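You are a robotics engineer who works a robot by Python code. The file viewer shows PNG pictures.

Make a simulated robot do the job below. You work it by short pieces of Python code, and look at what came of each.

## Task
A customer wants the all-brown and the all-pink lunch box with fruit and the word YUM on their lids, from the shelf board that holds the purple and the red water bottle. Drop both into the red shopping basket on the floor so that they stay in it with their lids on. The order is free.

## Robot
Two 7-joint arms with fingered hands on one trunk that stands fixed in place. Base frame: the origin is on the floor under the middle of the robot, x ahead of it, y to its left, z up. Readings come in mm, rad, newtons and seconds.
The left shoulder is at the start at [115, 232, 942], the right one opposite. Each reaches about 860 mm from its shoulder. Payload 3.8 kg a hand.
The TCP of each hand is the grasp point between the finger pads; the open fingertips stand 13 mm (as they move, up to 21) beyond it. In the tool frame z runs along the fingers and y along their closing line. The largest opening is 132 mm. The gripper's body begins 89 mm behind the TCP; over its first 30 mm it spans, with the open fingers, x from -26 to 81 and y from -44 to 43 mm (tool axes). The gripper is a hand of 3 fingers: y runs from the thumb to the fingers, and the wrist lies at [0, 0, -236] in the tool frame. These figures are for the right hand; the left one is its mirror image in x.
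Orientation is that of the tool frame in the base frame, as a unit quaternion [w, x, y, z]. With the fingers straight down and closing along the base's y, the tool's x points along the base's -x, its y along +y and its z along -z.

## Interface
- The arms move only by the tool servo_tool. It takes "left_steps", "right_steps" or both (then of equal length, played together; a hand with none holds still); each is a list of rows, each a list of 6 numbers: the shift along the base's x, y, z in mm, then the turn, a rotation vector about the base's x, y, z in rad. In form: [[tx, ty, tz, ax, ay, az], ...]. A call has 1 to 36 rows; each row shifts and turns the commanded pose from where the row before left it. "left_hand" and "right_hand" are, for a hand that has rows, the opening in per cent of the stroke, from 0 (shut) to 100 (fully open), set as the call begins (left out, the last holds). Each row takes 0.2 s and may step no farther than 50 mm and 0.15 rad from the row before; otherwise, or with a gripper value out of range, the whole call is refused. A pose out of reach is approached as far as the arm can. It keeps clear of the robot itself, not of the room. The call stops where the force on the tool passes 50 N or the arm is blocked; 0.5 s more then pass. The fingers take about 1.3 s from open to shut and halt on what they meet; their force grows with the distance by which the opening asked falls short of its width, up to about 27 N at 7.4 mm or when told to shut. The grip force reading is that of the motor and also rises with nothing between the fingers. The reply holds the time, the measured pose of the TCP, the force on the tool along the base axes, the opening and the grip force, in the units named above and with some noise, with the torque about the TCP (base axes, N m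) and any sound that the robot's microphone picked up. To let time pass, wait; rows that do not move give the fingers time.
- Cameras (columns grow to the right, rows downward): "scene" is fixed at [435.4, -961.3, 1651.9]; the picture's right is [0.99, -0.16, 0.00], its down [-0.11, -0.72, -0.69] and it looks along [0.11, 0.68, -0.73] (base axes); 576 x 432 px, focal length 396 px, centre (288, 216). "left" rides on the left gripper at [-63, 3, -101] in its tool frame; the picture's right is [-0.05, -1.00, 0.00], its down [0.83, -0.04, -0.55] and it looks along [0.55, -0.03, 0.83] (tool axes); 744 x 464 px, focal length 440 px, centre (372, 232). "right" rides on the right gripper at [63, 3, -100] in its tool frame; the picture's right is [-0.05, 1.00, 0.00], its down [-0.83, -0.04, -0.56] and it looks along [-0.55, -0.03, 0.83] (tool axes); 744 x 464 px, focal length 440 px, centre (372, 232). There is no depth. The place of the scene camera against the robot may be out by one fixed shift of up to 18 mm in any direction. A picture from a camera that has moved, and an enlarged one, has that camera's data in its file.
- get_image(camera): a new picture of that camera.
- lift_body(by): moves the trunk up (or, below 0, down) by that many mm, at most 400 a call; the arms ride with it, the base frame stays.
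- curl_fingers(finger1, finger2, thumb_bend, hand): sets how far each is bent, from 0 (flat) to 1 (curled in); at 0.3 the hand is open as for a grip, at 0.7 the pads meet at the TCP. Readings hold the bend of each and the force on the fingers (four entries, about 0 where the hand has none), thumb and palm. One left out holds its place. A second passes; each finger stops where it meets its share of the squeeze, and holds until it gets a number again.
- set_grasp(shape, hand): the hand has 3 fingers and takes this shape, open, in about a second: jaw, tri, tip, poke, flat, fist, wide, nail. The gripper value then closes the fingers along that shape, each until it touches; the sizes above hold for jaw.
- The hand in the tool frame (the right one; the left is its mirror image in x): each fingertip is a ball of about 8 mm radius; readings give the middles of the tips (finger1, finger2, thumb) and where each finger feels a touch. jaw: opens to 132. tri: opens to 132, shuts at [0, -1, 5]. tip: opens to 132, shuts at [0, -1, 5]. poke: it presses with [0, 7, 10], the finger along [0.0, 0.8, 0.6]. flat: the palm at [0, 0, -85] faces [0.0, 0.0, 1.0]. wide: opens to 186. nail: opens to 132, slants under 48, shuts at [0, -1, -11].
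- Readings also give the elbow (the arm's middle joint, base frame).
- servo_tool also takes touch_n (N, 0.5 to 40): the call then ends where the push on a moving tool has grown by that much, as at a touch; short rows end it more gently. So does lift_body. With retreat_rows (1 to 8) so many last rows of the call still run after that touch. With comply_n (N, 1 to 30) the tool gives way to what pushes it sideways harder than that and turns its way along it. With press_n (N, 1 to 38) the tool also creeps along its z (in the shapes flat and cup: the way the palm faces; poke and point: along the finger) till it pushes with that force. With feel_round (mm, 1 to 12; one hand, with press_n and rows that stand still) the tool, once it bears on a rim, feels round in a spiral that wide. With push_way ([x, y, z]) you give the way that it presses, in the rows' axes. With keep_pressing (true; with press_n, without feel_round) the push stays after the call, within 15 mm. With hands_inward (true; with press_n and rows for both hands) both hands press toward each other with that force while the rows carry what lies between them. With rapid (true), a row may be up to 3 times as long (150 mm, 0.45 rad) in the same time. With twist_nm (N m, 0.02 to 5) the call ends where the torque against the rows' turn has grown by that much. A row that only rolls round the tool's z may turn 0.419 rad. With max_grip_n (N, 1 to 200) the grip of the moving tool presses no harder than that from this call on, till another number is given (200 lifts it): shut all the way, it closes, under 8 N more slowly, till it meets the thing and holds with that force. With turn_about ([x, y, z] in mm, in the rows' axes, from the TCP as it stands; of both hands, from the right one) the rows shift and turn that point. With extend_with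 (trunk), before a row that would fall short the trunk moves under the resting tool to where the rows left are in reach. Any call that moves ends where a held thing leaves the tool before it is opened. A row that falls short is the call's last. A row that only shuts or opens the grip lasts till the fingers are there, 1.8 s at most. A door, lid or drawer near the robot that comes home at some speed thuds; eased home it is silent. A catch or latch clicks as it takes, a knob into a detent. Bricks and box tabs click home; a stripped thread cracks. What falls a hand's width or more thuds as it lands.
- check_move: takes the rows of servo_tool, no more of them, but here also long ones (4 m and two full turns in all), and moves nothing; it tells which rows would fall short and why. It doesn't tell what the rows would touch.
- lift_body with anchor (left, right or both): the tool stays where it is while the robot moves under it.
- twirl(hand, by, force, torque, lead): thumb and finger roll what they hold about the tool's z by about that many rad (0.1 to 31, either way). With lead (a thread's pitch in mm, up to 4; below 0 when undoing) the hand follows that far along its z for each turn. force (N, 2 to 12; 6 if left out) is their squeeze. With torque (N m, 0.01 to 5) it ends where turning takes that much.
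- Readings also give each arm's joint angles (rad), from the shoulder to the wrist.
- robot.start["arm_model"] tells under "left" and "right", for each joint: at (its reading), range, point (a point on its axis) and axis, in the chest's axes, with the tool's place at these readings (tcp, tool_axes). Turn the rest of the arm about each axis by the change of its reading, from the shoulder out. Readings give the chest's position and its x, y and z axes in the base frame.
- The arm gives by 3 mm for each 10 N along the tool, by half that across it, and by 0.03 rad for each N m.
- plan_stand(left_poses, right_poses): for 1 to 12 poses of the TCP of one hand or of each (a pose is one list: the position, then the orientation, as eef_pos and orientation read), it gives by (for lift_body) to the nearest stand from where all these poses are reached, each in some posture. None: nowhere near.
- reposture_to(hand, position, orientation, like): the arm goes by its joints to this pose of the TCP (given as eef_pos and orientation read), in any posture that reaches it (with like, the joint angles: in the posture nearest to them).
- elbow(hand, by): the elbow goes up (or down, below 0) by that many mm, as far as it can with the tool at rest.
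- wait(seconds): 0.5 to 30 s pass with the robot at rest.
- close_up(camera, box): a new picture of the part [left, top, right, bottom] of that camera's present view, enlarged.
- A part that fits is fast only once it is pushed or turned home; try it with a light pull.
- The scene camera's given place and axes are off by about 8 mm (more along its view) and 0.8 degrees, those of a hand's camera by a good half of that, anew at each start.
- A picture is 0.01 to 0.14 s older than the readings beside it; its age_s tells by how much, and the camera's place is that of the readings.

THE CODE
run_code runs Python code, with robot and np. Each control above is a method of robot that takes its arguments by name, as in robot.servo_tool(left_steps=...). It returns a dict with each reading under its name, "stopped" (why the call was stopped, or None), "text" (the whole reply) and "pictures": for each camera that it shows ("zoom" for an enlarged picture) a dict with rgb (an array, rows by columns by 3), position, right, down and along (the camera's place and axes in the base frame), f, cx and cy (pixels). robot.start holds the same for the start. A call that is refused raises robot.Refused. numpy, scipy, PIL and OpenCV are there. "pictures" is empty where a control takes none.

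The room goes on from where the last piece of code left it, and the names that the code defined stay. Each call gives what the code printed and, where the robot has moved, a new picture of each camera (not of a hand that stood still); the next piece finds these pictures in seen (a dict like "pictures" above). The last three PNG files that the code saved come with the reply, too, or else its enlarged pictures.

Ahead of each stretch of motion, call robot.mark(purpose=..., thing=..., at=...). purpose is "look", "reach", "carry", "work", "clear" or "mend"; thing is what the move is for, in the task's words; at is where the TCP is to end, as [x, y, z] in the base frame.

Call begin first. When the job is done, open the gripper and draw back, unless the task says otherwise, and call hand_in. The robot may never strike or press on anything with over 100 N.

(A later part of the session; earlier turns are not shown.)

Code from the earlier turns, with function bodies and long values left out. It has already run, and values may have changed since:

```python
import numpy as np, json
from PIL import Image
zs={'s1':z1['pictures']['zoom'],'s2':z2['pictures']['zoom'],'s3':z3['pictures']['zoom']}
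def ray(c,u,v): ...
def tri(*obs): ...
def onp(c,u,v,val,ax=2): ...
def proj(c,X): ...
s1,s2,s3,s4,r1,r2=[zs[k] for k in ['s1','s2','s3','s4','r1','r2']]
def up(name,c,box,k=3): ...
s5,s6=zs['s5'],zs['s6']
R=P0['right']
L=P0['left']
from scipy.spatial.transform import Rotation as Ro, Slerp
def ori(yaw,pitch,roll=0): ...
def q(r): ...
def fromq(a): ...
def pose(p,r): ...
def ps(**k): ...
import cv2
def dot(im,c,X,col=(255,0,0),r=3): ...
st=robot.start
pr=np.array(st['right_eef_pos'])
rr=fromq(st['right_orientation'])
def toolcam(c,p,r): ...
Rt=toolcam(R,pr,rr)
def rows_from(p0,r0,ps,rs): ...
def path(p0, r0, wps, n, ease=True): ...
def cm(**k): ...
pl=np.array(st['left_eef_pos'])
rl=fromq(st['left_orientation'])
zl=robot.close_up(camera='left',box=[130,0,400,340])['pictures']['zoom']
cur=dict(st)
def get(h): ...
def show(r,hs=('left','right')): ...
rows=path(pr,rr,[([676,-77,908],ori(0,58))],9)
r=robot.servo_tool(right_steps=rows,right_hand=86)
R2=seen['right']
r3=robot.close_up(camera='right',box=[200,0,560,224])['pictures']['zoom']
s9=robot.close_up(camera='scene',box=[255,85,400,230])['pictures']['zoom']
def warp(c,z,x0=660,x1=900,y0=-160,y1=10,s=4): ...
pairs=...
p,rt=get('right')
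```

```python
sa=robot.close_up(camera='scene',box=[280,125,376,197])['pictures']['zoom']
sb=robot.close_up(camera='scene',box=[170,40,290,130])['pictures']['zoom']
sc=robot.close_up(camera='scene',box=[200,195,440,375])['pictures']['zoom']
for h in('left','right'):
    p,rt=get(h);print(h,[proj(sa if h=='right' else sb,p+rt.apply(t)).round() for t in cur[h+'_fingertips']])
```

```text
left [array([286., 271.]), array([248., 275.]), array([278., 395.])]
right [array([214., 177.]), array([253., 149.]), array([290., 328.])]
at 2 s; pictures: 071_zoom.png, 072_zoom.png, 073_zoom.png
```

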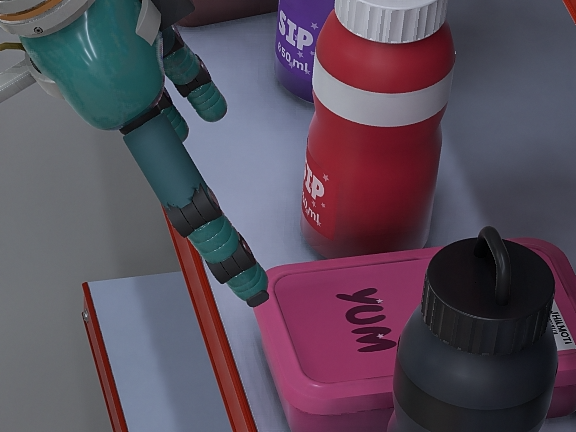

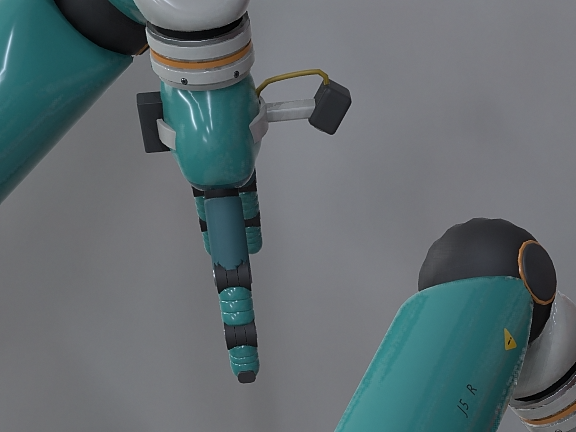

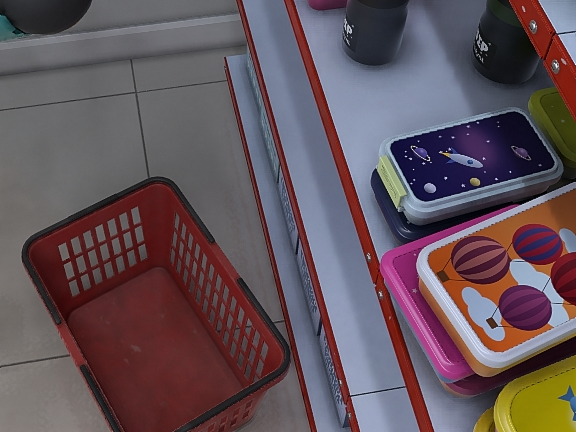

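```python
from scipy.optimize import least_squares
def adj(c,e):
    A=np.c_[c['right'],c['down'],c['along']];d=dict(c)
    d['position']=c['position']+A@e[:3];B=A@Ro.from_rotvec(np.radians(e[3:])).as_matrix()
    d['right'],d['down'],d['along']=B.T;return d
# subpixel matches r1<->r3 on the lid
A=warp(r1,800,700,900,-140,-10).astype('f4').mean(2);B=warp(r3,800,700,900,-140,-10).astype('f4').mean(2)
lid=[]
for (u,v) in [(360,287),(278,282),(471,378),(311,326),(332,239),(430,251),(290,385),(385,392),(455,203),(298,212)]:
    X=onp(r3,u,v,800);j=int(round((X[0]-700)*4));i=int(round((-10-X[1])*4));h=18
    m=cv2.matchTemplate(A[i-h-30:i+h+31,j-h-30:j+h+31],B[i-h:i+h+1,j-h:j+h+1],cv2.TM_CCOEFF_NORMED)
    a,b=np.unravel_index(m.argmax(),m.shape)
    Xb=np.array([700+j/4,-10-i/4,800]);Xa=Xb+[(b-30)/4,-(a-30)/4,0]
    lid.append((proj(r1,Xa),proj(r3,Xb)));print(m.max().round(2),Xb,tri((r1,*lid[-1][0]),(r3,*lid[-1][1])))
print('tile scene',onp(sc,136,93,0),onp(zs['s8'],232,303,0),onp(zs['s8'],247,103,0))
print('tile R',onp(R,108,22,0),onp(R,363,100,0),onp(r2,457,15,0),onp(R,520,2,0),onp(R,600,88,0))
print('tile L',onp(zl,350,250,0),onp(L,483,197,0))
print('handle L',proj(L,onp(s3,155,221,272)),proj(L,onp(s3,182,276,272)))
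zl2=robot.close_up(camera='left',box=[440,0,744,220])['pictures']['zoom']
```

```text
0.97 [790.75 -77.   800.  ] (array([791.3, -77.4, 798.5]), [1.0, 1.0])
0.96 [ 786.25 -100.5   800.  ] (array([ 788.7, -101.1,  797.2]), [0.9, 0.9])
0.98 [846.25 -40.5  800.  ] (array([835.7, -42.5, 805.8]), [0.8, 0.8])
0.98 [809.5 -93.  800. ] (array([809.8, -93.5, 798.8]), [1.0, 1.0])
0.97 [768.5  -83.75 800.  ] (array([772. , -84.1, 796. ]), [0.9, 0.9])
0.97 [775.75 -57.   800.  ] (array([776.2, -57.3, 798.5]), [1.0, 1.0])
0.93 [ 845.25 -103.5   800.  ] (array([ 845.7, -104.1,  798.7]), [1.0, 1.0])
0.84 [853.25 -70.5  800.  ] (array([849.2, -71.3, 801.5]), [1.0, 1.0])
0.99 [756.75 -51.25 800.  ] (array([766.3, -50. , 790.6]), [0.9, 0.9])
0.99 [757. -92. 800.] (array([761.4, -92.5, 795.1]), [0.8, 0.8])
tile scene [486.3 472.4   0. ] [-108.9 -145.2    0. ] [-132.9  499.7    0. ]
tile R [ 487.9 -764.3    0. ] [ 705.4 -173.1    0. ] [ 487.1 -155.8    0. ] [498.3 204.8   0. ] [707.6 435.4   0. ]
tile L [-100.4  433.6    0. ] [-112.5 -203.6    0. ]
handle L [568.65798081  63.29046839] [617.62778153  48.30495268]
at 2 s; pictures: 074_zoom.png
```

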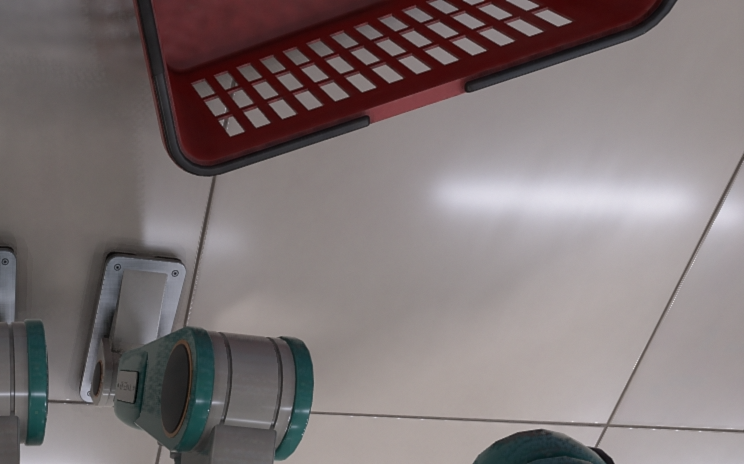

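```python
s8=zs['s8']
known=[]  # (camtype,cam,uv,X,sigma px)
p,rt=get('right');T=[p+rt.apply(t) for t in cur['right_fingertips']]
known+=[('s',sa,(176,131),T[0],5),('s',sa,(212,107),T[1],4),('s',sa,(252,288),T[2],4)]
known+=[('r',R2,(612,150),T[0],8),('r',R2,(595,226),T[1],8)]
p,rt=get('left');T=[p+rt.apply(t) for t in cur['left_fingertips']]
known+=[('s',sb,(251,243),T[0],4),('s',sb,(244,366),T[2],4)]
pts=[] # (init, kind, obs)
for i,(a,b) in enumerate(lid[:8]):
    o=[('r',r1,a,.8),('r',r3,b,.8)]
    if i==4:o+=[('s',s6,(227,187),2),('s',sa,(388,321),2)]
    if i==5:o+=[('s',s6,(214,164),2),('s',sa,(380,300),2)]
    pts.append((onp(r3,*b,800),'lid',o))
pts.append((np.array([855,-108,800.]),'lid',[('r',r3,(273,413),2),('r',r1,(318,338),2),('s',s6,(458,202),3)]))
pts.append((np.array([599,-193,278.]),'rim',[('s',s3,(377,168),2),('r',r2,(412,218),2)]))
pts.append((np.array([567,-121,278.]),'rim',[('s',s3,(343,121),2),('r',r2,(503,175),2)]))
pts.append((np.array([320,-200,278.]),'rim',[('s',s3,(155,222),2),('l',zl2,(368,120),2)]))
pts.append((np.array([350,-280,278.]),'rim',[('s',s3,(182,276),2),('l',zl2,(467,87),2)]))
pts.append((np.array([745,-192,800.]),'free',[('r',r1,(154,197),1.5),('r',R2,(149,97),1.5)]))
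pts.append((np.array([758,43,800.]),'free',[('r',r1,(638,208),1.5),('r',R2,(601,103),1.5)]))
tiles=[('s',sc,(136,93),(1,1),1.5),('s',s8,(232,303),(0,0),1.5),('r',R,(108,22),(1,-1),1),('r',r2,(457,15),(1,0),6),('l',zl,(350,250),(0,1),1.5),('l',zl2,(607,424),(0,-1),1.5)]
def unpack(x):
    E={'s':x[:6],'r':x[6:12],'l':x[12:18]};g=x[18:22];zl_,zr_=x[22:24];Pp=x[24:].reshape(-1,3);return E,g,zl_,zr_,Pp
def res(x):
    E,g,zl_,zr_,Pp=unpack(x);o=[]
    o+=list(E['s']/[12,12,15,.6,.6,.6])+list(E['r']/[3,3,4,.35,.35,.35])+list(E['l']/[3,3,4,.35,.35,.35])+[(g[2]-600)/10,g[3]/.01]
    for t,c,uv,X,s in known:o+=list((proj(adj(c,E[t]),X)-uv)/s)
    for (X0,k,ob),X in zip(pts,Pp):
        for t,c,uv,s in ob:o+=list((proj(adj(c,E[t]),X)-uv)/s)
        if k=='lid':o.append((X[2]-zl_)/.5)
        if k=='rim':o.append((X[2]-zr_)/1.5)
    for t,c,uv,(i,j),s in tiles:
        X=[g[0]+g[2]*(i-g[3]*j),g[1]+g[2]*(j+g[3]*i),0];o+=list((proj(adj(c,E[t]),X)-uv)/s)
    return np.array(o)
x0=np.r_[np.zeros(18),-110,-167,600,0,800,275,np.array([p[0] for p in pts]).ravel()]
sol=least_squares(res,x0,loss='soft_l1');E,g,zlid,zrim,Pp=unpack(sol.x)
sd=np.sqrt(np.diag(np.linalg.inv(sol.jac.T@sol.jac)))
print({k:v.round(2) for k,v in E.items()},g.round(3),zlid,zrim,sd[22:27].round(1));print(Pp.round(1));print(np.round(sol.fun,1))
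```

```text
{'s': array([11.64,  9.11, -0.99, -0.54,  0.23,  0.87]), 'r': array([ 0.59,  1.58,  0.21, -0.38,  0.12, -0.17]), 'l': array([-0.28, -0.52, -1.1 ,  0.01, -0.07,  0.12])} [-9.93090e+01 -1.64104e+02  5.99414e+02 -1.00000e-03] 804.1621518249104 235.64686227109547 [1.8 4.  1.9 1.5 1.9]
[[ 790.8  -76.2  804.2]
 [ 786.6  -99.5  804.1]
 [ 846.3  -39.7  804.2]
 [ 809.8  -92.   804.2]
 [ 768.9  -82.9  804. ]
 [ 775.4  -56.4  804.4]
 [ 845.9 -102.5  804.1]
 [ 853.6  -69.6  804.2]
 [ 865.4 -110.5  804.2]
 [ 615.7 -196.2  235.4]
 [ 584.7 -119.6  235.8]
 [ 317.3 -224.8  235.8]
 [ 347.3 -302.7  235.5]
 [ 745.2 -189.5  805.4]
 [ 766.5   47.6  804.8]]
[ 1.   0.8 -0.1 -0.9  0.4  1.4  0.2  0.5  0.1 -1.1  0.3 -0.5 -0.1 -0.2
 -0.3  0.  -0.2  0.3 -0.1 -0.1 -0.1  0.7  0.7 -0.3  0.  -1.2 -0.3 -0.5
  0.2  0.1  0.   0.   0.1  0.2 -0.1  0.1  0.1 -0.   0.   0.2 -0.1 -0.1
  0.1 -0.1 -0.2 -0.   0.1  0.   0.   0.  -0.  -0.   0.  -0.   0.   0.5
  0.1  0.2 -0.2  0.1 -3.6  7.5 -0.3 -0.3 -0.   0.1 -0.3  5.5 -9.4 -0.2
  0.5  0.4  0.3 -0.1 -0.2  0.1 -0.1  0.1  0.  -0.  -0.  -0.   0.1 -0.
 -0.1 -0.2  0.2  0.1  0.1 -0.  -0.5 -0.3 -0.  -0.1  0.7  0.1  0.1 -0.3
  0.1 -0.6  0.2 -0.1 -0.4  0.1 -0.1 -0.1  0.1 -0.  -0.1  0.  -0.5  0.
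  0.5 -0.   0.3  0.  -0.3 -0.2 -0.1  0.1  0.1  0.4  0.1 -1.6  0.8 -0.
  0.  -0.1  0.3]
at 2 s; pictures: none, as the robot has not moved
```

```python
def C(c,t): return adj(c,E[t])
cr1,cr3,cR2,cs6,cs5,cs2,cs1,cs4,cs3,cr2,czl2=C(r1,'r'),C(r3,'r'),C(R2,'r'),C(s6,'s'),C(s5,'s'),C(s2,'s'),C(s1,'s'),C(s4,'s'),C(s3,'s'),C(r2,'r'),C(zl2,'l')
for z in (792,798,804):
    print(z,'sides r3',[onp(cr3,u,v,z)[:2] for u,v in [(149,130),(236,398),(608,112),(528,395)]],'r1',[onp(cr1,u,v,z)[:2] for u,v in [(288,165),(293,325),(510,168),(489,325)]])
    print('   front low edge r3',onp(cr3,380,18,z),'r1',onp(cr1,400,119,z),'back',onp(cr3,380,429,z),onp(cr1,390,352,z), 'scene front rim low',onp(cs6,88,215,z),'side low',onp(cs6,190,277,z))
for z in (750,755,760,765):
    print(z,'edge r1',onp(cr1,370,57,z),'scene',onp(cs2,32,0,z),onp(cs2,168,430,z),'box bottom',onp(cr1,390,85,z),onp(cs6,190,316,z),'black front',onp(cr1,165,128,z),onp(cR2,175,31,z),onp(cs2,262,373,z))
print('black cap',tri((cs2,296,122),(cR2,152,345)))
for z in (935,945,955): print('caps',z,onp(cs1,286,76,z),onp(cs1,314,197,z),onp(cs2,296,122,z))
for n,(u,v),x in [('blackR',(248,100),775),('blackR2',(238,260),775),('blackL',(105,140),775),('redL',(511,100),795),('redL2',(535,260),795)]: print(n,onp(cR2,u,v,x,0))
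print('brown',[onp(cs5,u,v,804) for u,v in [(103,170),(125,146),(385,101),(160,280),(190,292),(355,262)]],onp(cs5,248,196,804),'pink YUM',onp(cs6,212,170,804))
print('board end',onp(cs5,45,210,757),onp(cs1,395,121,757))
ye=onp(cs5,45,210,757)[1]
print('upper',onp(cs4,103,43,ye,1),onp(cs4,104,66,ye,1))
Image.fromarray(np.vstack([warp(cr1,804,670,910,-170,10,3),warp(cr3,804,670,910,-170,10,3)])).save('a.png')
```

```text
792 sides r3 [array([ 739.4, -125.9]), array([ 874.9, -126. ]), array([741. , -13.7]), array([882.5, -14. ])] r1 [array([ 741.1, -123.7]), array([ 871.1, -123.9]), array([748.7, -14. ]), array([876.6, -13.3])]
   front low edge r3 [711.2 -68.9 792. ] r1 [712.2 -69.7 792. ] back [906.1 -71.4 792. ] [899.6 -68.3 792. ] scene front rim low [708.8 -77.3 792. ] side low [ 742.9 -123.3  792. ]
798 sides r3 [array([ 733.4, -124. ]), array([ 864.2, -124.1]), array([735. , -15.8]), array([871.5, -16.1])] r1 [array([ 734.5, -123.8]), array([ 862.3, -124. ]), array([742., -16.]), array([867.7, -15.3])]
   front low edge r3 [706.2 -69.1 798. ] r1 [706.2 -70.7 798. ] back [894.3 -71.5 798. ] [890.3 -69.3 798. ] scene front rim low [706.9 -83.6 798. ] side low [ 740.8 -129.3  798. ]
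804 sides r3 [array([ 727.5, -122.2]), array([ 853.5, -122.3]), array([729. , -17.9]), array([860.5, -18.2])] r1 [array([ 728. , -123.9]), array([ 853.6, -124. ]), array([735.4, -18. ]), array([858.9, -17.2])]
   front low edge r3 [701.3 -69.2 804. ] r1 [700.2 -71.7 804. ] back [882.5 -71.6 804. ] [881.1 -70.4 804. ] scene front rim low [705.1 -89.9 804. ] side low [ 738.7 -135.2  804. ]
750 edge r1 [709.8 -79.5 750. ] scene [707.7 189.1 750. ] [ 703.4 -249.3  750. ] box bottom [729.6 -68.7 750. ] [ 751.2 -105.9  750. ] black front [ 754.9 -188.4  750. ] [ 753.2 -188.3  750. ] [ 773.4 -214.1  750. ]
755 edge r1 [705.3 -80.2 755. ] scene [706.3 182.6 755. ] [ 701.9 -253.4  755. ] box bottom [724.9 -69.5 755. ] [ 749.5 -110.8  755. ] black front [ 749.8 -187.6  755. ] [ 748.9 -185.6  755. ] [ 771.6 -218.3  755. ]
760 edge r1 [700.8 -80.8 760. ] scene [704.8 176.2 760. ] [ 700.5 -257.4  760. ] box bottom [720.2 -70.3 760. ] [ 747.8 -115.6  760. ] black front [ 744.8 -186.9  760. ] [ 744.6 -182.9  760. ] [ 769.8 -222.5  760. ]
765 edge r1 [696.4 -81.4 765. ] scene [703.3 169.7 765. ] [ 699.  -261.4  765. ] box bottom [715.5 -71.  765. ] [ 746.1 -120.4  765. ] black front [ 739.8 -186.1  765. ] [ 740.3 -180.2  765. ] [ 767.9 -226.7  765. ]
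black cap (array([ 780.6, -182.7,  926. ]), [3.1, 3.1])
caps 935 [818.4 197.3 935. ] [798.   48.5 935. ] [ 778.8 -188.3  935. ]
caps 945 [813.1 180.9 945. ] [793.   34.2 945. ] [ 774.1 -199.3  945. ]
caps 955 [807.9 164.5 955. ] [788.1  19.9 955. ] [ 769.4 -210.3  955. ]
blackR [ 775.  -149.5  783.8]
blackR2 [ 775.  -145.8  884.2]
blackL [ 775.  -229.7  807.8]
redL [795.   10.6 776.5]
redL2 [795.    6.8 883.3]
brown [array([716.7, 355. , 804. ]), array([728.9, 370.9, 804. ]), array([841.1, 385. , 804. ]), array([723.6, 274.1, 804. ]), array([733.4, 264. , 804. ]), array([801.3, 272.5, 804. ])] [770.1 325.8 804. ] pink YUM [765.5 -71.1 804. ]
board end [701.9 403.2 757. ] [984.7 401.6 757. ]
upper [ 801.4  403.2 1098.3] [ 805.7  403.2 1057.4]
at 2 s; pictures: a.png
```

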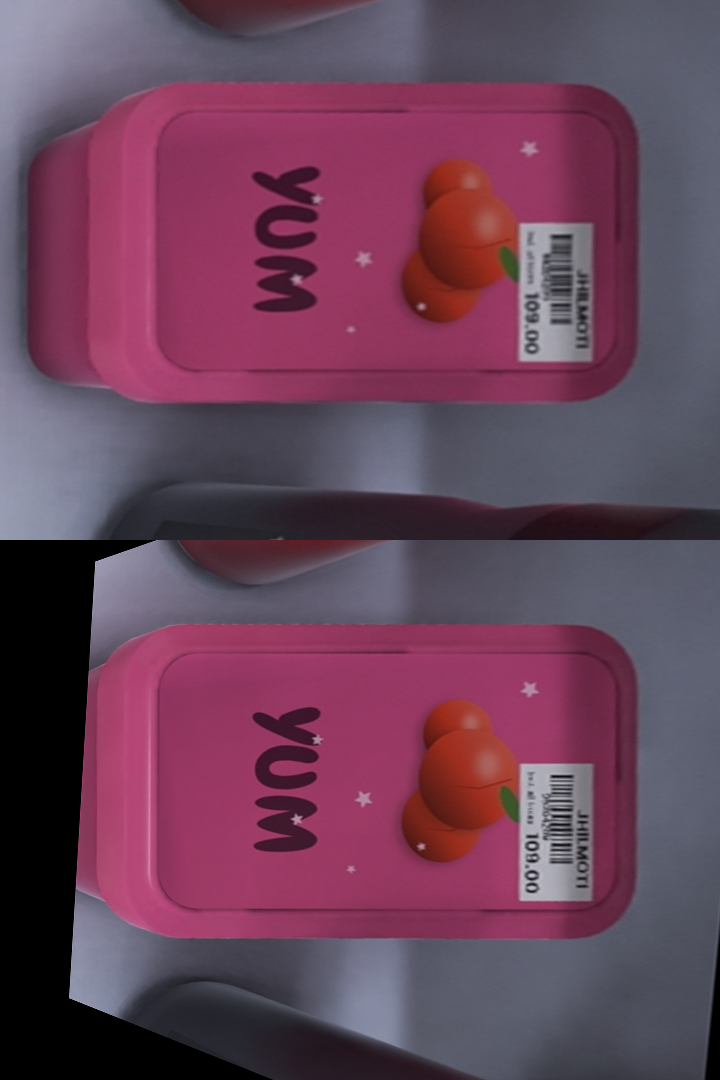

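```python
cmdR=(np.array([676,-77,908.]),ori(0,58))
robot.mark(purpose='reach',thing='pink lunch box',at=[758,-70,795])
tgt=np.array([757,-70,795.])-32*ori(0,58).apply([0,0,1])
rows=path(*cmdR,[(tgt,ori(0,58))],5)
r=robot.servo_tool(right_steps=rows,right_hand=92.5);cmdR=(tgt,ori(0,58))
show(r,['right']);print(tgt)
c=C(r['pictures']['right'],'r') if 'right' in r['pictures'] else C(robot.get_image(camera='right')['pictures']['right'],'r')
im=c['rgb'].copy()
for x in np.arange(735,880,10):
    for y in(-124,-16):dot(im,c,[x,y,798],(0,255,0),1)
p,rt=get('right')
for t in cur['right_fingertips']:
    dot(im,c,p+rt.apply(t),(255,255,0),2);dot(im,c,p+rt.apply(np.array(t)+[0,0,32]),(255,0,0),3)
Image.fromarray(im).save('a.png')
```

```text
t 3.8 stopped None
right {'eef_pos': [743.7, -71.1, 822.4], 'orientation': [0.277, 0.0, 0.961, 0.001], 'contact_force': [-1.4, 0.0, 0.5], 'moment': [0.03, 0.01, -0.02], 'opening': 121.5, 'grasp_force': 0.1, 'shape': 'jaw', 'bend': [0.33, 0.33, 0.33], 'finger forces': [0.0, 0.0, 0.1, 0.1, 0.1, 0.1], 'fingertips': [[12.6, 69.0, 4.8], [-11.3, 69.0, 5.4], [-0.3, -70.9, 3.8]], 'joint angles': [2.403, 0.829, -1.539, 1.281, 1.374, -1.244, -0.531], 'elbow': [424.5, -297.4, 1017.0]}
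  | right joints allow a turn about the tool's z of: [3.665, -2.443]
  | trunk travel left (down, up): [-225.0, 257.0]
  | chest position: [68.9, 0.1, 929.9]
  | chest axes: [[0.8008, 0.0, -0.5989], [0.0, 1.0, 0.0], [0.5989, 0.0, 0.8008]]
[740.04258354 -70.         822.13753908]
at 4 s; pictures: scene, right, a.png
```

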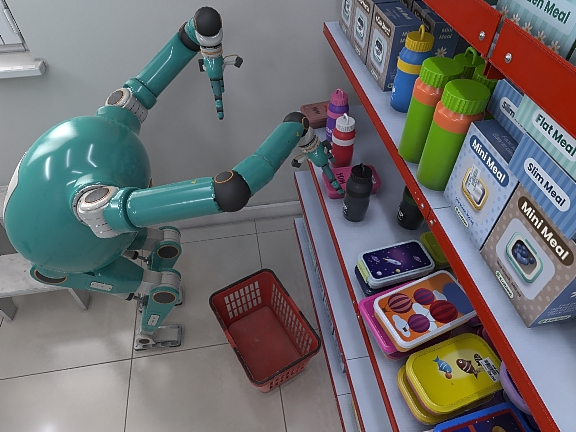

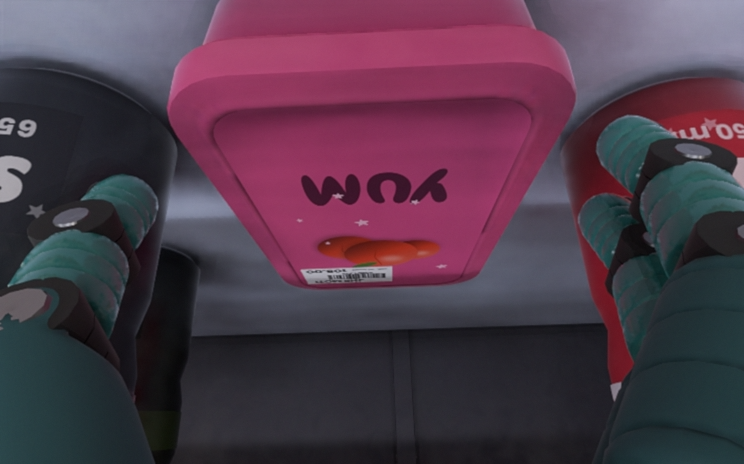

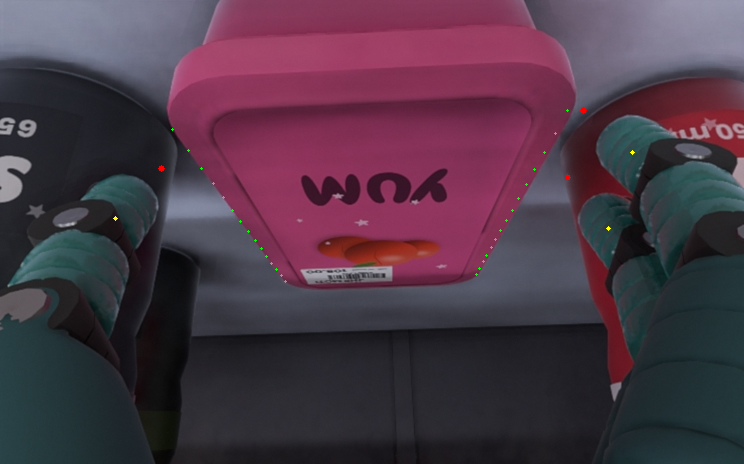

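```python
d=np.array([14.5,1.6,-27.4])
r=robot.servo_tool(right_steps=[[*(d*w),0,0,0] for w in(.35,.3,.22,.13)],touch_n=4)
show(r,['right']);cmdR=(cmdR[0]+d,cmdR[1])
if r['stopped'] is None:
    r=robot.servo_tool(right_steps=[[0]*6],right_hand=0,max_grip_n=20)
    show(r,['right'])
zz=robot.close_up(camera='scene',box=[290,135,400,218])
```

```text
t 5.4 stopped None
right {'eef_pos': [755.6, -69.6, 795.0], 'orientation': [0.277, 0.0, 0.961, 0.001], 'contact_force': [-0.6, -0.3, -0.7], 'moment': [-0.01, -0.02, -0.03], 'opening': 121.5, 'grasp_force': 0.0, 'shape': 'jaw', 'bend': [0.33, 0.33, 0.33], 'finger forces': [0.1, 0.0, 0.1, 0.1, 0.0, 0.1], 'fingertips': [[12.6, 69.0, 4.8], [-11.3, 69.0, 5.4], [-0.3, -70.9, 3.8]], 'joint angles': [2.354, 0.792, -1.543, 1.23, 1.344, -1.203, -0.539], 'elbow': [425.7, -290.0, 1003.1]}
  | right joints allow a turn about the tool's z of: [3.665, -2.443]
  | trunk travel left (down, up): [-225.0, 257.0]
  | chest position: [69.2, 0.1, 929.8]
  | chest axes: [[0.8006, 0.0, -0.5992], [0.0, 1.0, 0.0], [0.5992, 0.0, 0.8006]]
t 6.7 stopped None
right {'eef_pos': [755.6, -69.7, 795.0], 'orientation': [0.277, 0.0, 0.961, 0.001], 'contact_force': [0.2, 0.0, 0.0], 'mean force': [-0.26, -0.36, 0.04], 'moment': [-0.06, 0.0, -0.03], 'opening': 100.2, 'grasp_force': 20.2, 'shape': 'jaw', 'bend': [0.41, 0.4, 0.38], 'finger forces': [3.2, 3.9, 0.1, 0.1, 7.4, 0.0], 'fingertips': [[11.1, 55.0, 4.8], [-11.7, 57.6, 5.5], [0.1, -62.3, 3.9]], 'touch': [[10.2, 52.2, -4.7], [-12.3, 52.8, 5.3], [-0.1, -56.2, -1.3]], 'joint angles': [2.354, 0.792, -1.545, 1.23, 1.344, -1.203, -0.539], 'elbow': [425.7, -290.0, 1003.1]}
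  | right joints allow a turn about the tool's z of: [3.665, -2.443]
  | trunk travel left (down, up): [-225.0, 257.0]
  | chest position: [69.2, 0.1, 929.8]
  | chest axes: [[0.8006, 0.0, -0.5992], [0.0, 1.0, 0.0], [0.5992, 0.0, 0.8006]]
at 7 s; pictures: scene, right, 080_zoom.png
```

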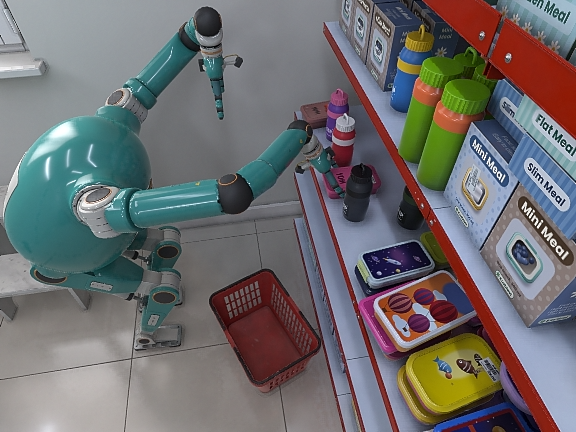

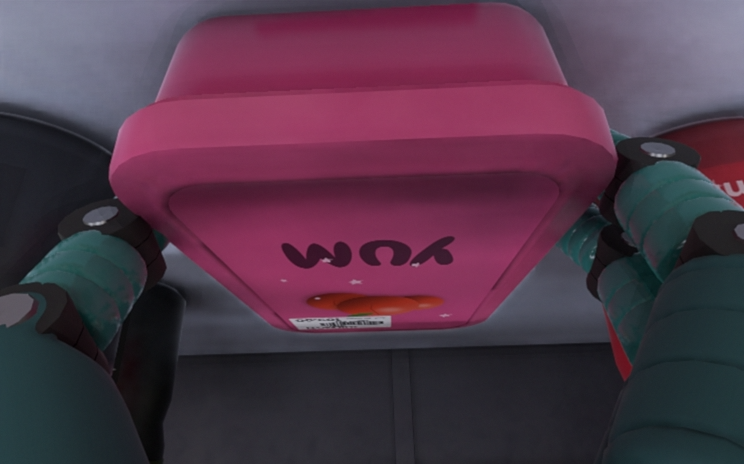

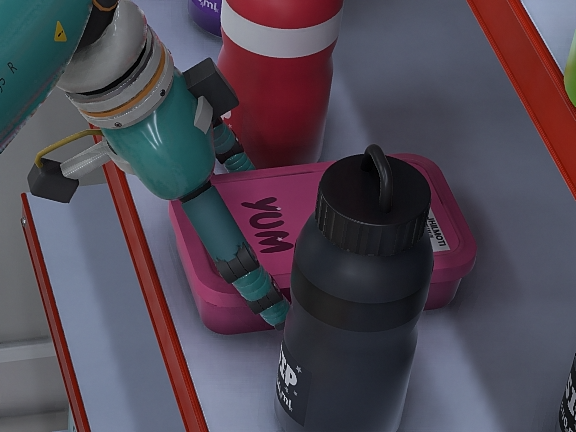

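```python
g0=seen['right']
robot.mark(purpose='carry',thing='pink lunch box',at=[480,-265,50])
rows=[[0,0,1,0,0,0],[0,0,4,0,0,0],[-2,0,7,0,0,0],[-5,0,7,0,0,0],[-8,0,4,0,0,0]]
r=robot.servo_tool(right_steps=rows,right_hand=0,max_grip_n=200)
cmdR=(cmdR[0]+np.sum(rows,0)[:3],cmdR[1]);show(r,['right'])
zz=robot.close_up(camera='scene',box=[290,135,400,218])
```

```text
t 8.3 stopped None
right {'eef_pos': [738.4, -68.0, 817.8], 'orientation': [0.277, -0.001, 0.961, 0.001], 'contact_force': [-0.2, 0.4, -0.9], 'moment': [0.02, 0.03, 0.01], 'opening': 95.8, 'grasp_force': 26.9, 'shape': 'jaw', 'bend': [0.42, 0.4, 0.4], 'finger forces': [13.8, 14.7, 0.1, 0.0, 30.0, 0.0], 'fingertips': [[11.9, 54.0, 5.3], [-11.7, 57.6, 5.5], [0.4, -59.9, 3.7]], 'touch': [[10.1, 52.8, -5.6], [-11.4, 52.8, 5.0], [-0.3, -55.3, -3.6]], 'joint angles': [2.388, 0.829, -1.524, 1.306, 1.351, -1.253, -0.51], 'elbow': [424.9, -296.4, 1012.9]}
  | right joints allow a turn about the tool's z of: [4.712, -2.443]
  | trunk travel left (down, up): [-225.0, 257.0]
  | chest position: [69.0, -0.0, 929.9]
  | chest axes: [[0.8007, 0.0001, -0.5991], [0.0, 1.0, 0.0001], [0.5991, 0.0, 0.8007]]
at 8 s; pictures: scene, right, 083_zoom.png
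```

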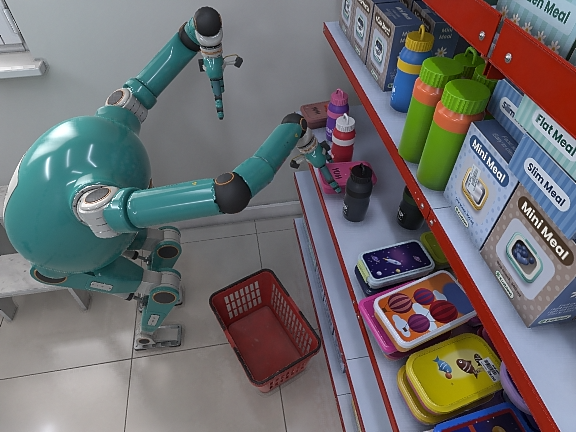

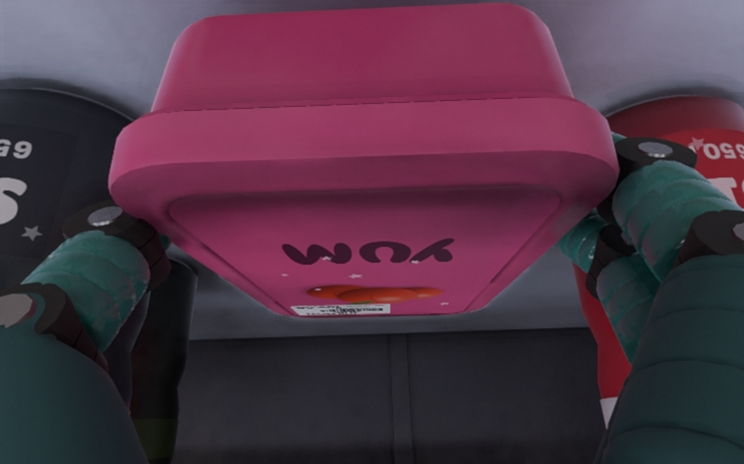

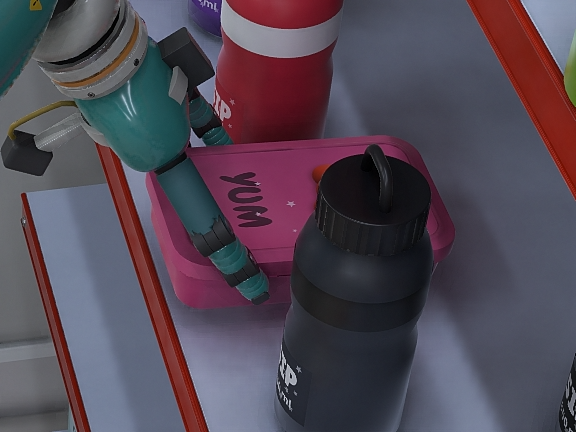

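```python
g1=seen['right']
# lid model in box frame (origin lid centre top), from the fit
LP=np.array([[790.8,-76.2,804.2],[786.6,-99.5,804.2],[846.3,-39.7,804.2],[809.8,-92,804.2],[768.9,-82.9,804.2],[775.4,-56.4,804.2],[865.4,-110.5,804.2]])-[795,-70,804.2]
zg=robot.close_up(camera='right',box=[220,170,520,357])['pictures']['zoom']
print('rim outer',[onp(cs3,u,v,236)[:2] for u,v in [(109,127),(282,42),(439,274),(243,385)]])
for n,c_,pp in [('s near-robot long',cs3,[(110,150),(148,222),(180,282),(225,370)]),('s +y short',cs3,[(125,110),(260,44)]),('s shelf long',cs3,[(300,52),(346,119),(382,167),(436,250)]),('s -y short',cs3,[(265,383),(425,290)]),
  ('r shelf long',cr2,[(275,287),(412,224),(503,180),(670,100)]),('r -y short',cr2,[(55,0),(215,270)]),('r +y short',cr2,[(682,0),(694,45)]),('l long',czl2,[(220,174),(368,126),(467,92),(650,28)]),('l +y short',czl2,[(135,0),(168,150)])]:
    print(n,[onp(c_,u,v,236)[:2] for u,v in pp])
print('floor s',[onp(cs3,u,v,5)[:2] for u,v in [(166,210),(200,186),(265,154),(282,152),(300,175),(380,295)]])
print('floor r',[onp(cr2,u,v,5)[:2] for u,v in [(200,0),(282,155),(305,165),(330,157),(585,30),(602,5)]])
print('floor l',[onp(czl2,u,v,5)[:2] for u,v in [(168,65),(190,68),(370,5)]])
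```

```text
rim outer [array([265.5, -73.1]), array([518.1,  25.6]), array([ 663.5, -356.1]), array([ 407.4, -448.8])]
s near-robot long [array([ 265.5, -109.2]), array([ 309.9, -223.2]), array([ 344.4, -310.8]), array([ 388.4, -427.9])]
s +y short [array([288.4, -49.8]), array([486.3,  27.7])]
s shelf long [array([541.3,   3.8]), array([ 587.5, -117. ]), array([ 622.1, -197.8]), array([ 666.9, -324.5])]
s -y short [array([ 433.1, -450.9]), array([ 641.9, -373.2])]
r shelf long [array([ 667.6, -317.3]), array([ 620.4, -196.3]), array([ 589., -120.]), array([535.4,  11.6])]
r -y short [array([ 443.1, -446.5]), array([ 650.4, -365.7])]
r +y short [array([466.6,  17.1]), array([497.4,  27.8])]
l long [array([ 264.4, -104.8]), array([ 311.6, -226.6]), array([ 343.3, -303.9]), array([ 399.7, -438.8])]
l +y short [array([399.9,  -6.6]), array([283. , -54.2])]
floor s [array([315.7, -85.9]), array([369.9, -54.9]), array([475. , -17.3]), array([501.7, -18.5]), array([523.7, -62.9]), array([ 608.9, -271.5])]
floor r [array([ 471.3, -392.8]), array([ 612.2, -337.4]), array([ 623. , -315.8]), array([ 616.6, -289.7]), array([514.6, -35.5]), array([494.4, -19.8])]
floor l [array([317.6, -91.8]), array([ 315.8, -116.1]), array([ 385. , -292.9])]
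at 8 s; pictures: 085_zoom.png
```

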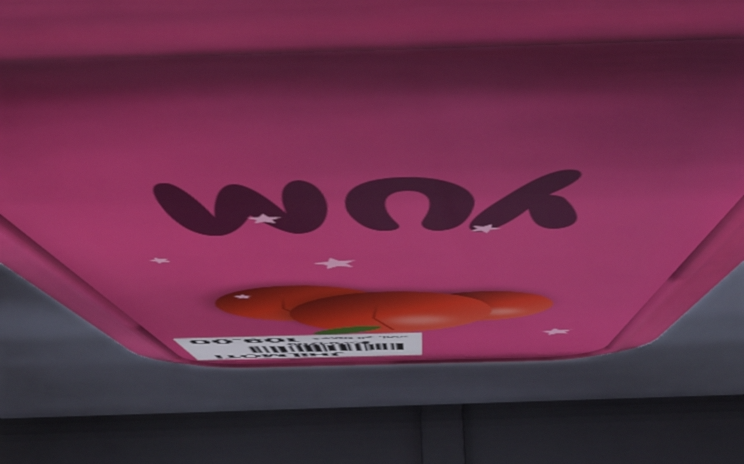

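```python
def fitbox(c,uv,LPs,p0,r0=Ro.identity()):
    f=lambda x:np.concatenate([proj(c,x[:3]+(Ro.from_rotvec(x[3:])*r0).apply(a))-b for a,b in zip(LPs,uv)])
    s=least_squares(f,np.r_[p0,0,0,0]);return s.x[:3],Ro.from_rotvec(s.x[3:])*r0,np.abs(s.fun).max()
bp,br,e=fitbox(C(zg,'r'),[(334,263),(159,261),(556,332),(242,297),(263,219),(485,229),(196,360)],LP,[778,-68,825])
print(bp,br.as_euler('ZYX',degrees=True),e)
p,rt=get('right');pinkT=(rt.inv().apply(bp-p),rt.inv()*br)
ang=np.radians(-68.3);U=np.array([np.cos(ang),np.sin(ang)]);V=np.array([-U[1],U[0]])
for n,pp in dict(longA=[(265,-107),(311,-225),(344,-307),(399.7,-438.8)],longB=[(541,3.8),(588,-118),(621,-197),(667,-320)],shortA=[(288.4,-49.8),(486,27.7),(400,-6.6)],shortB=[(433,-451),(642,-373),(650,-366)],floor=[(369.9,-54.9),(475,-17.3),(523.7,-62.9),(608.9,-271.5),(471.3,-392.8),(612,-337),(616.6,-289.7),(514.6,-35.5),(315.8,-116),(385,-293)]).items():
    print(n,[(round(float((np.array(a)-[465,-212])@U)),round(float((np.array(a)-[465,-212])@V))) for a in pp])
```

```text
[781.65498618 -68.67735771 822.5160292 ] [0.41136374 3.57270874 0.6504969 ] 0.9642671971780032
longA [(-172, -147), (-45, -148), (44, -148), (187, -145)]
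longB [(-172, 150), (-42, 149), (44, 150), (175, 148)]
shortA [(-216, -104), (-215, 108), (-215, 16)]
shortB [(210, -118), (215, 105), (211, 115)]
floor [(-181, -30), (-177, 81), (-117, 110), (108, 112), (170, -61), (170, 90), (128, 112), (-146, 111), (-144, -103), (46, -104)]
at 8 s; pictures: none, as the robot has not moved
```

```python
BC=np.array([465,-212.])+U*-2+V*1
wps=[([680,-68,830],ori(0,57)),([600,-68,833],ori(0,56)),([545,-100,828],ori(-3,55)),([505,-185,795],ori(-14,55))]
rows=path(*cmdR,wps,10)
print(np.round(np.cumsum(rows,0)[:,:3]+cmdR[0]));print(cm(right_steps=rows))
r=robot.servo_tool(right_steps=rows);cmdR=(np.array(wps[-1][0],float),wps[-1][1]);show(r,['right'])
```

```text
[[ 724.  -68.  822.]
 [ 696.  -68.  828.]
 [ 660.  -68.  831.]
 [ 624.  -68.  833.]
 [ 589.  -70.  833.]
 [ 557.  -89.  830.]
 [ 535. -113.  825.]
 [ 517. -141.  814.]
 [ 508. -168.  803.]
 [ 505. -185.  795.]]
every row is in reach
right fingertips at the last pose, as now bent (base frame): [[512.0, -131.0, 784.0], [532.0, -132.0, 798.0], [493.0, -244.0, 791.0]]
t 10.9 stopped None
right {'eef_pos': [506.8, -187.6, 795.2], 'orientation': [0.298, 0.115, 0.947, -0.038], 'contact_force': [-0.1, 0.2, -0.7], 'moment': [0.03, 0.03, 0.02], 'opening': 95.5, 'grasp_force': 26.7, 'shape': 'jaw', 'bend': [0.43, 0.4, 0.4], 'finger forces': [13.7, 14.5, 0.1, 0.1, 29.8, 0.0], 'fingertips': [[11.9, 54.0, 5.3], [-11.7, 57.6, 5.5], [0.4, -59.9, 3.7]], 'touch': [[10.5, 53.6, -7.1], [-11.4, 53.0, 4.9], [0.4, -55.4, -3.1]], 'joint angles': [2.403, 1.361, -1.541, 2.421, 1.215, -1.548, 0.278], 'elbow': [336.2, -450.0, 1036.2]}
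  | right joints allow a turn about the tool's z of: [2.793, -3.316]
  | trunk travel left (down, up): [-225.0, 257.0]
  | chest position: [68.9, -0.2, 933.9]
  | chest axes: [[0.8028, -0.0001, -0.5962], [0.0, 1.0, -0.0001], [0.5962, 0.0001, 0.8028]]
at 11 s; pictures: scene, right
```

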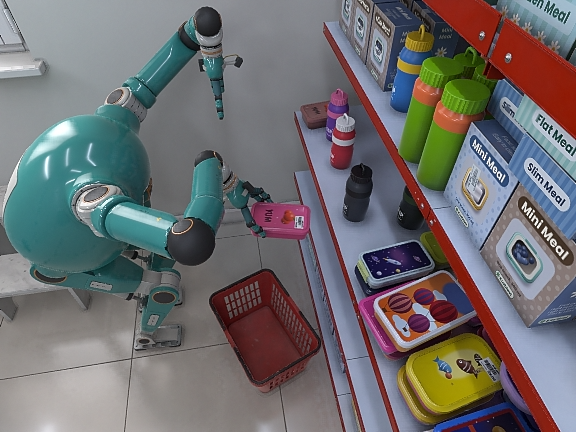

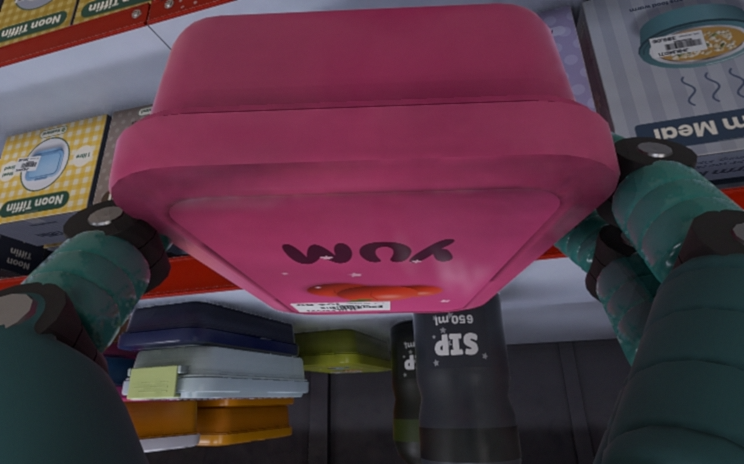

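```python
robot.mark(purpose='reach',thing='brown lunch box',at=[792,329,795])
cmdL=(pl,rl)
wps=[([725,321,878],ori(7,62))]
rows=path(*cmdL,wps,10);print(np.round(rows[4],2))
r=robot.servo_tool(left_steps=rows,left_hand=94);cmdL=(np.array(wps[-1][0],float),wps[-1][1]);show(r,['left'])
L2=robot.get_image(camera='left')['pictures']['left']
Image.fromarray(np.vstack([warp(C(L2,'l'),804,670,910,230,410,3),warp(cs5,804,670,910,230,410,3)])).save('a.png')
```

```text
[ 3.629e+01  2.161e+01 -1.342e+01  0.000e+00 -6.000e-02  1.000e-02]
t 13.4 stopped None
left {'eef_pos': [724.1, 322.6, 876.4], 'orientation': [0.242, -0.059, 0.968, 0.015], 'contact_force': [0.4, 0.1, -0.5], 'moment': [-0.03, -0.02, 0.05], 'opening': 123.1, 'grasp_force': 0.0, 'shape': 'jaw', 'bend': [0.33, 0.33, 0.33], 'finger forces': [0.0, 0.0, 0.0, 0.0, 0.0, 0.0], 'fingertips': [[-12.2, 70.5, 4.6], [11.5, 69.9, 4.6], [0.7, -71.7, 3.8]], 'joint angles': [2.285, 1.307, -1.307, 1.33, -1.693, 1.41, -0.895], 'elbow': [354.2, 439.5, 1015.7]}
  | left joints allow a turn about the tool's z of: [2.094, -3.84]
  | trunk travel left (down, up): [-225.0, 257.0]
  | chest position: [68.9, 0.2, 931.4]
  | chest axes: [[0.8016, 0.0, -0.5978], [0.0, 1.0, 0.0001], [0.5978, -0.0001, 0.8016]]
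at 13 s; pictures: scene, left, a.png
```

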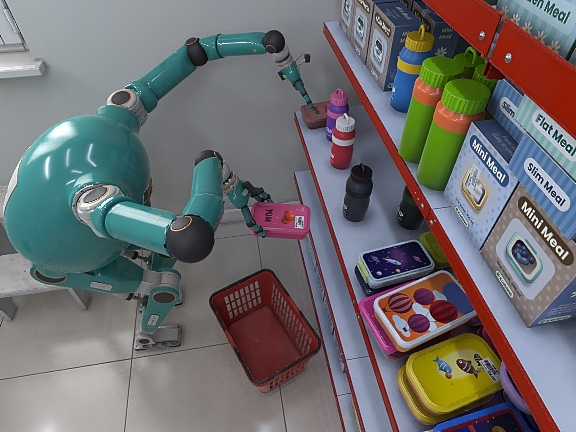

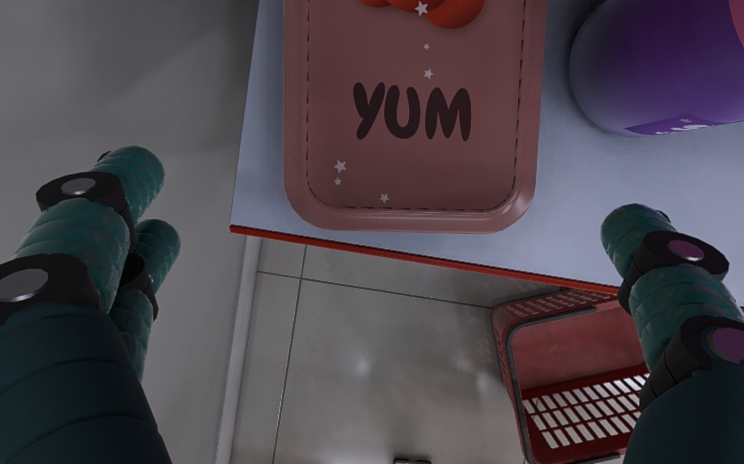

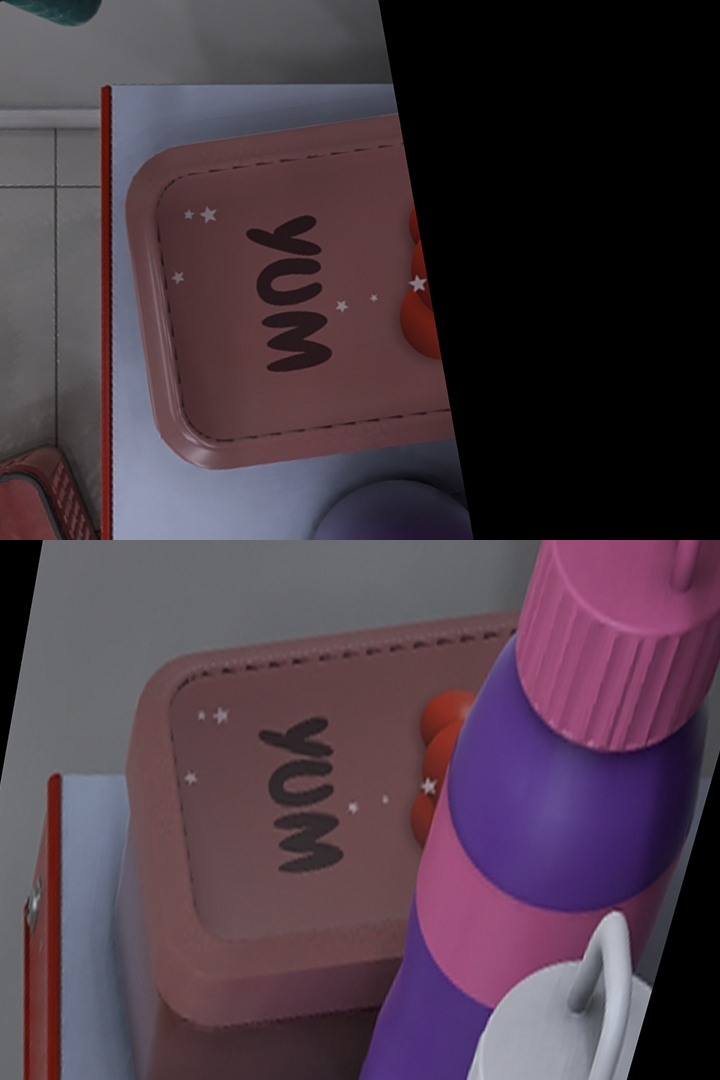

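```python
cL2=C(L2,'l')
bs=[((340,166),(170,168)),((338,181),(153,170)),((384,198),(156,199)),((428,73),(293,199)),((426,46),(318,192)),((422,8),(350,183))]
for a,b in bs: print(tri((cL2,*a),(cs5,*b)))
print('board corner',tri((cL2,231,227),(cs5,45,210)))
for z in (797,803,809):
    a=[onp(cL2,u,v,z)[:2] for u,v in [(284,10),(284,170),(546,10),(536,170),(340,231),(480,233)]]
    d=(a[0]-a[1])/np.linalg.norm(a[0]-a[1])+(a[2]-a[3])/np.linalg.norm(a[2]-a[3]);d/=np.linalg.norm(d);n=np.array([-d[1],d[0]])
    mid=(a[0]+a[1]+a[2]+a[3])/4;front=mid+d*(((a[4]+a[5])/2-mid)@d)
    print(z,'yaw',np.degrees(np.arctan2(d[1],d[0])).round(1),'width',((a[0]+a[1]-a[2]-a[3])/2@n).round(1),'front mid',front.round(1),'centre',(front+85*d).round(1))
print('purple',onp(cL2,570,65,765),onp(cL2,640,135,765))
print('side: top,rimlow,bottom',[onp(cs5,u,v,y,1) for u,v,y in [(280,272,264),(280,301,261),(280,368,268)]])
print('pink side',[onp(cs6,u,v,y,1) for u,v,y in [(190,252,-121),(190,277,-124),(190,316,-117)]])
print('wall base',onp(cL2,258,271,0),onp(cL2,232,450,0),'tile',onp(cL2,301,277,0))
p,rt=get('left');print([proj(cL2,p+rt.apply(t)).round() for t in cur['left_fingertips']])
```

```text
(array([739.8, 338.1, 812.6]), [0.7, 0.7])
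(array([733.3, 338. , 812.5]), [0.3, 0.3])
(array([730. , 318.1, 812.1]), [0.8, 0.8])
(array([783.2, 309. , 811.3]), [1.1, 1.1])
(array([793.8, 311.7, 811.4]), [1.4, 1.4])
(array([807.9, 315.9, 811.2]), [1.3, 1.3])
board corner (array([700.2, 392.4, 763.8]), [0.3, 0.3])
797 yaw 8.2 width 112.9 front mid [715.8 303.8] centre [799.9 315.9]
803 yaw 8.2 width 109.5 front mid [716.2 304.5] centre [800.3 316.7]
809 yaw 8.2 width 106.1 front mid [716.8 305.2] centre [800.9 317.4]
purple [811.1 233.4 765. ] [782.8 189.8 765. ]
side: top,rimlow,bottom [array([769. , 264. , 808.8]), array([768.9, 261. , 797.6]), array([772.3, 268. , 761.3])]
pink side [array([ 742.4, -121. ,  804.7]), array([ 742.7, -124. ,  792.7]), array([ 747.3, -117. ,  761.5])]
wall base [506.9 532.4   0. ] [ 70.3 532.6  -0. ] tile [509.  433.9   0. ]
[array([107., 159.]), array([133., 234.]), array([630., 225.])]
at 13 s; pictures: none, as the robot has not moved
```

```python
def crop(c,box,k): 
    im=Image.fromarray(c['rgb']).crop(box);return np.array(im.resize((im.width*k,im.height*k),Image.LANCZOS))
def flip(c): d=dict(c);d['rgb']=c['rgb'][:,::-1].copy();return d
top=np.hstack([crop(flip(R),(0,100,200,340),2),crop(flip(R),(544,100,744,340),2)])
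bot=np.hstack([crop(L,(0,100,200,340),2),crop(L,(544,100,744,340),2)])
Image.fromarray(np.clip(np.vstack([top,bot])*1.5,0,255).astype('u1')).save('a.png')
pl0,rl0=np.array(st['left_eef_pos']),fromq(st['left_orientation'])
print([((proj(L,pl0+rl0.apply(t))-[0,100])*2).round() for t in st['left_fingertips']])
print([((np.array([744,0])+[-1,1]*proj(R,pr+rr.apply(t))-[0,100])*2).round() for t in st['right_fingertips']])
Lt=toolcam(L,pl0,rl0);print({k:np.round(Lt[k],3) for k in('position','right','down','along')},{k:np.round(Rt[k],3) for k in('position','right','down','along')})
```

```text
[array([187., 120.]), array([242., 279.]), array([1283.,  254.])]
[array([167., 104.]), array([222., 258.]), array([1281.,  243.])]
{'position': array([ -63.9,    4.6, -100.2]), 'right': array([-0.05 , -0.999, -0.001]), 'down': array([ 0.831, -0.041, -0.555]), 'along': array([ 0.554, -0.028,  0.832])} {'position': array([  61.207,    3.478, -100.4  ]), 'right': array([-0.052,  0.999,  0.001]), 'down': array([-0.831, -0.043, -0.555]), 'along': array([-0.554, -0.03 ,  0.832])}
at 13 s; pictures: a.png
```

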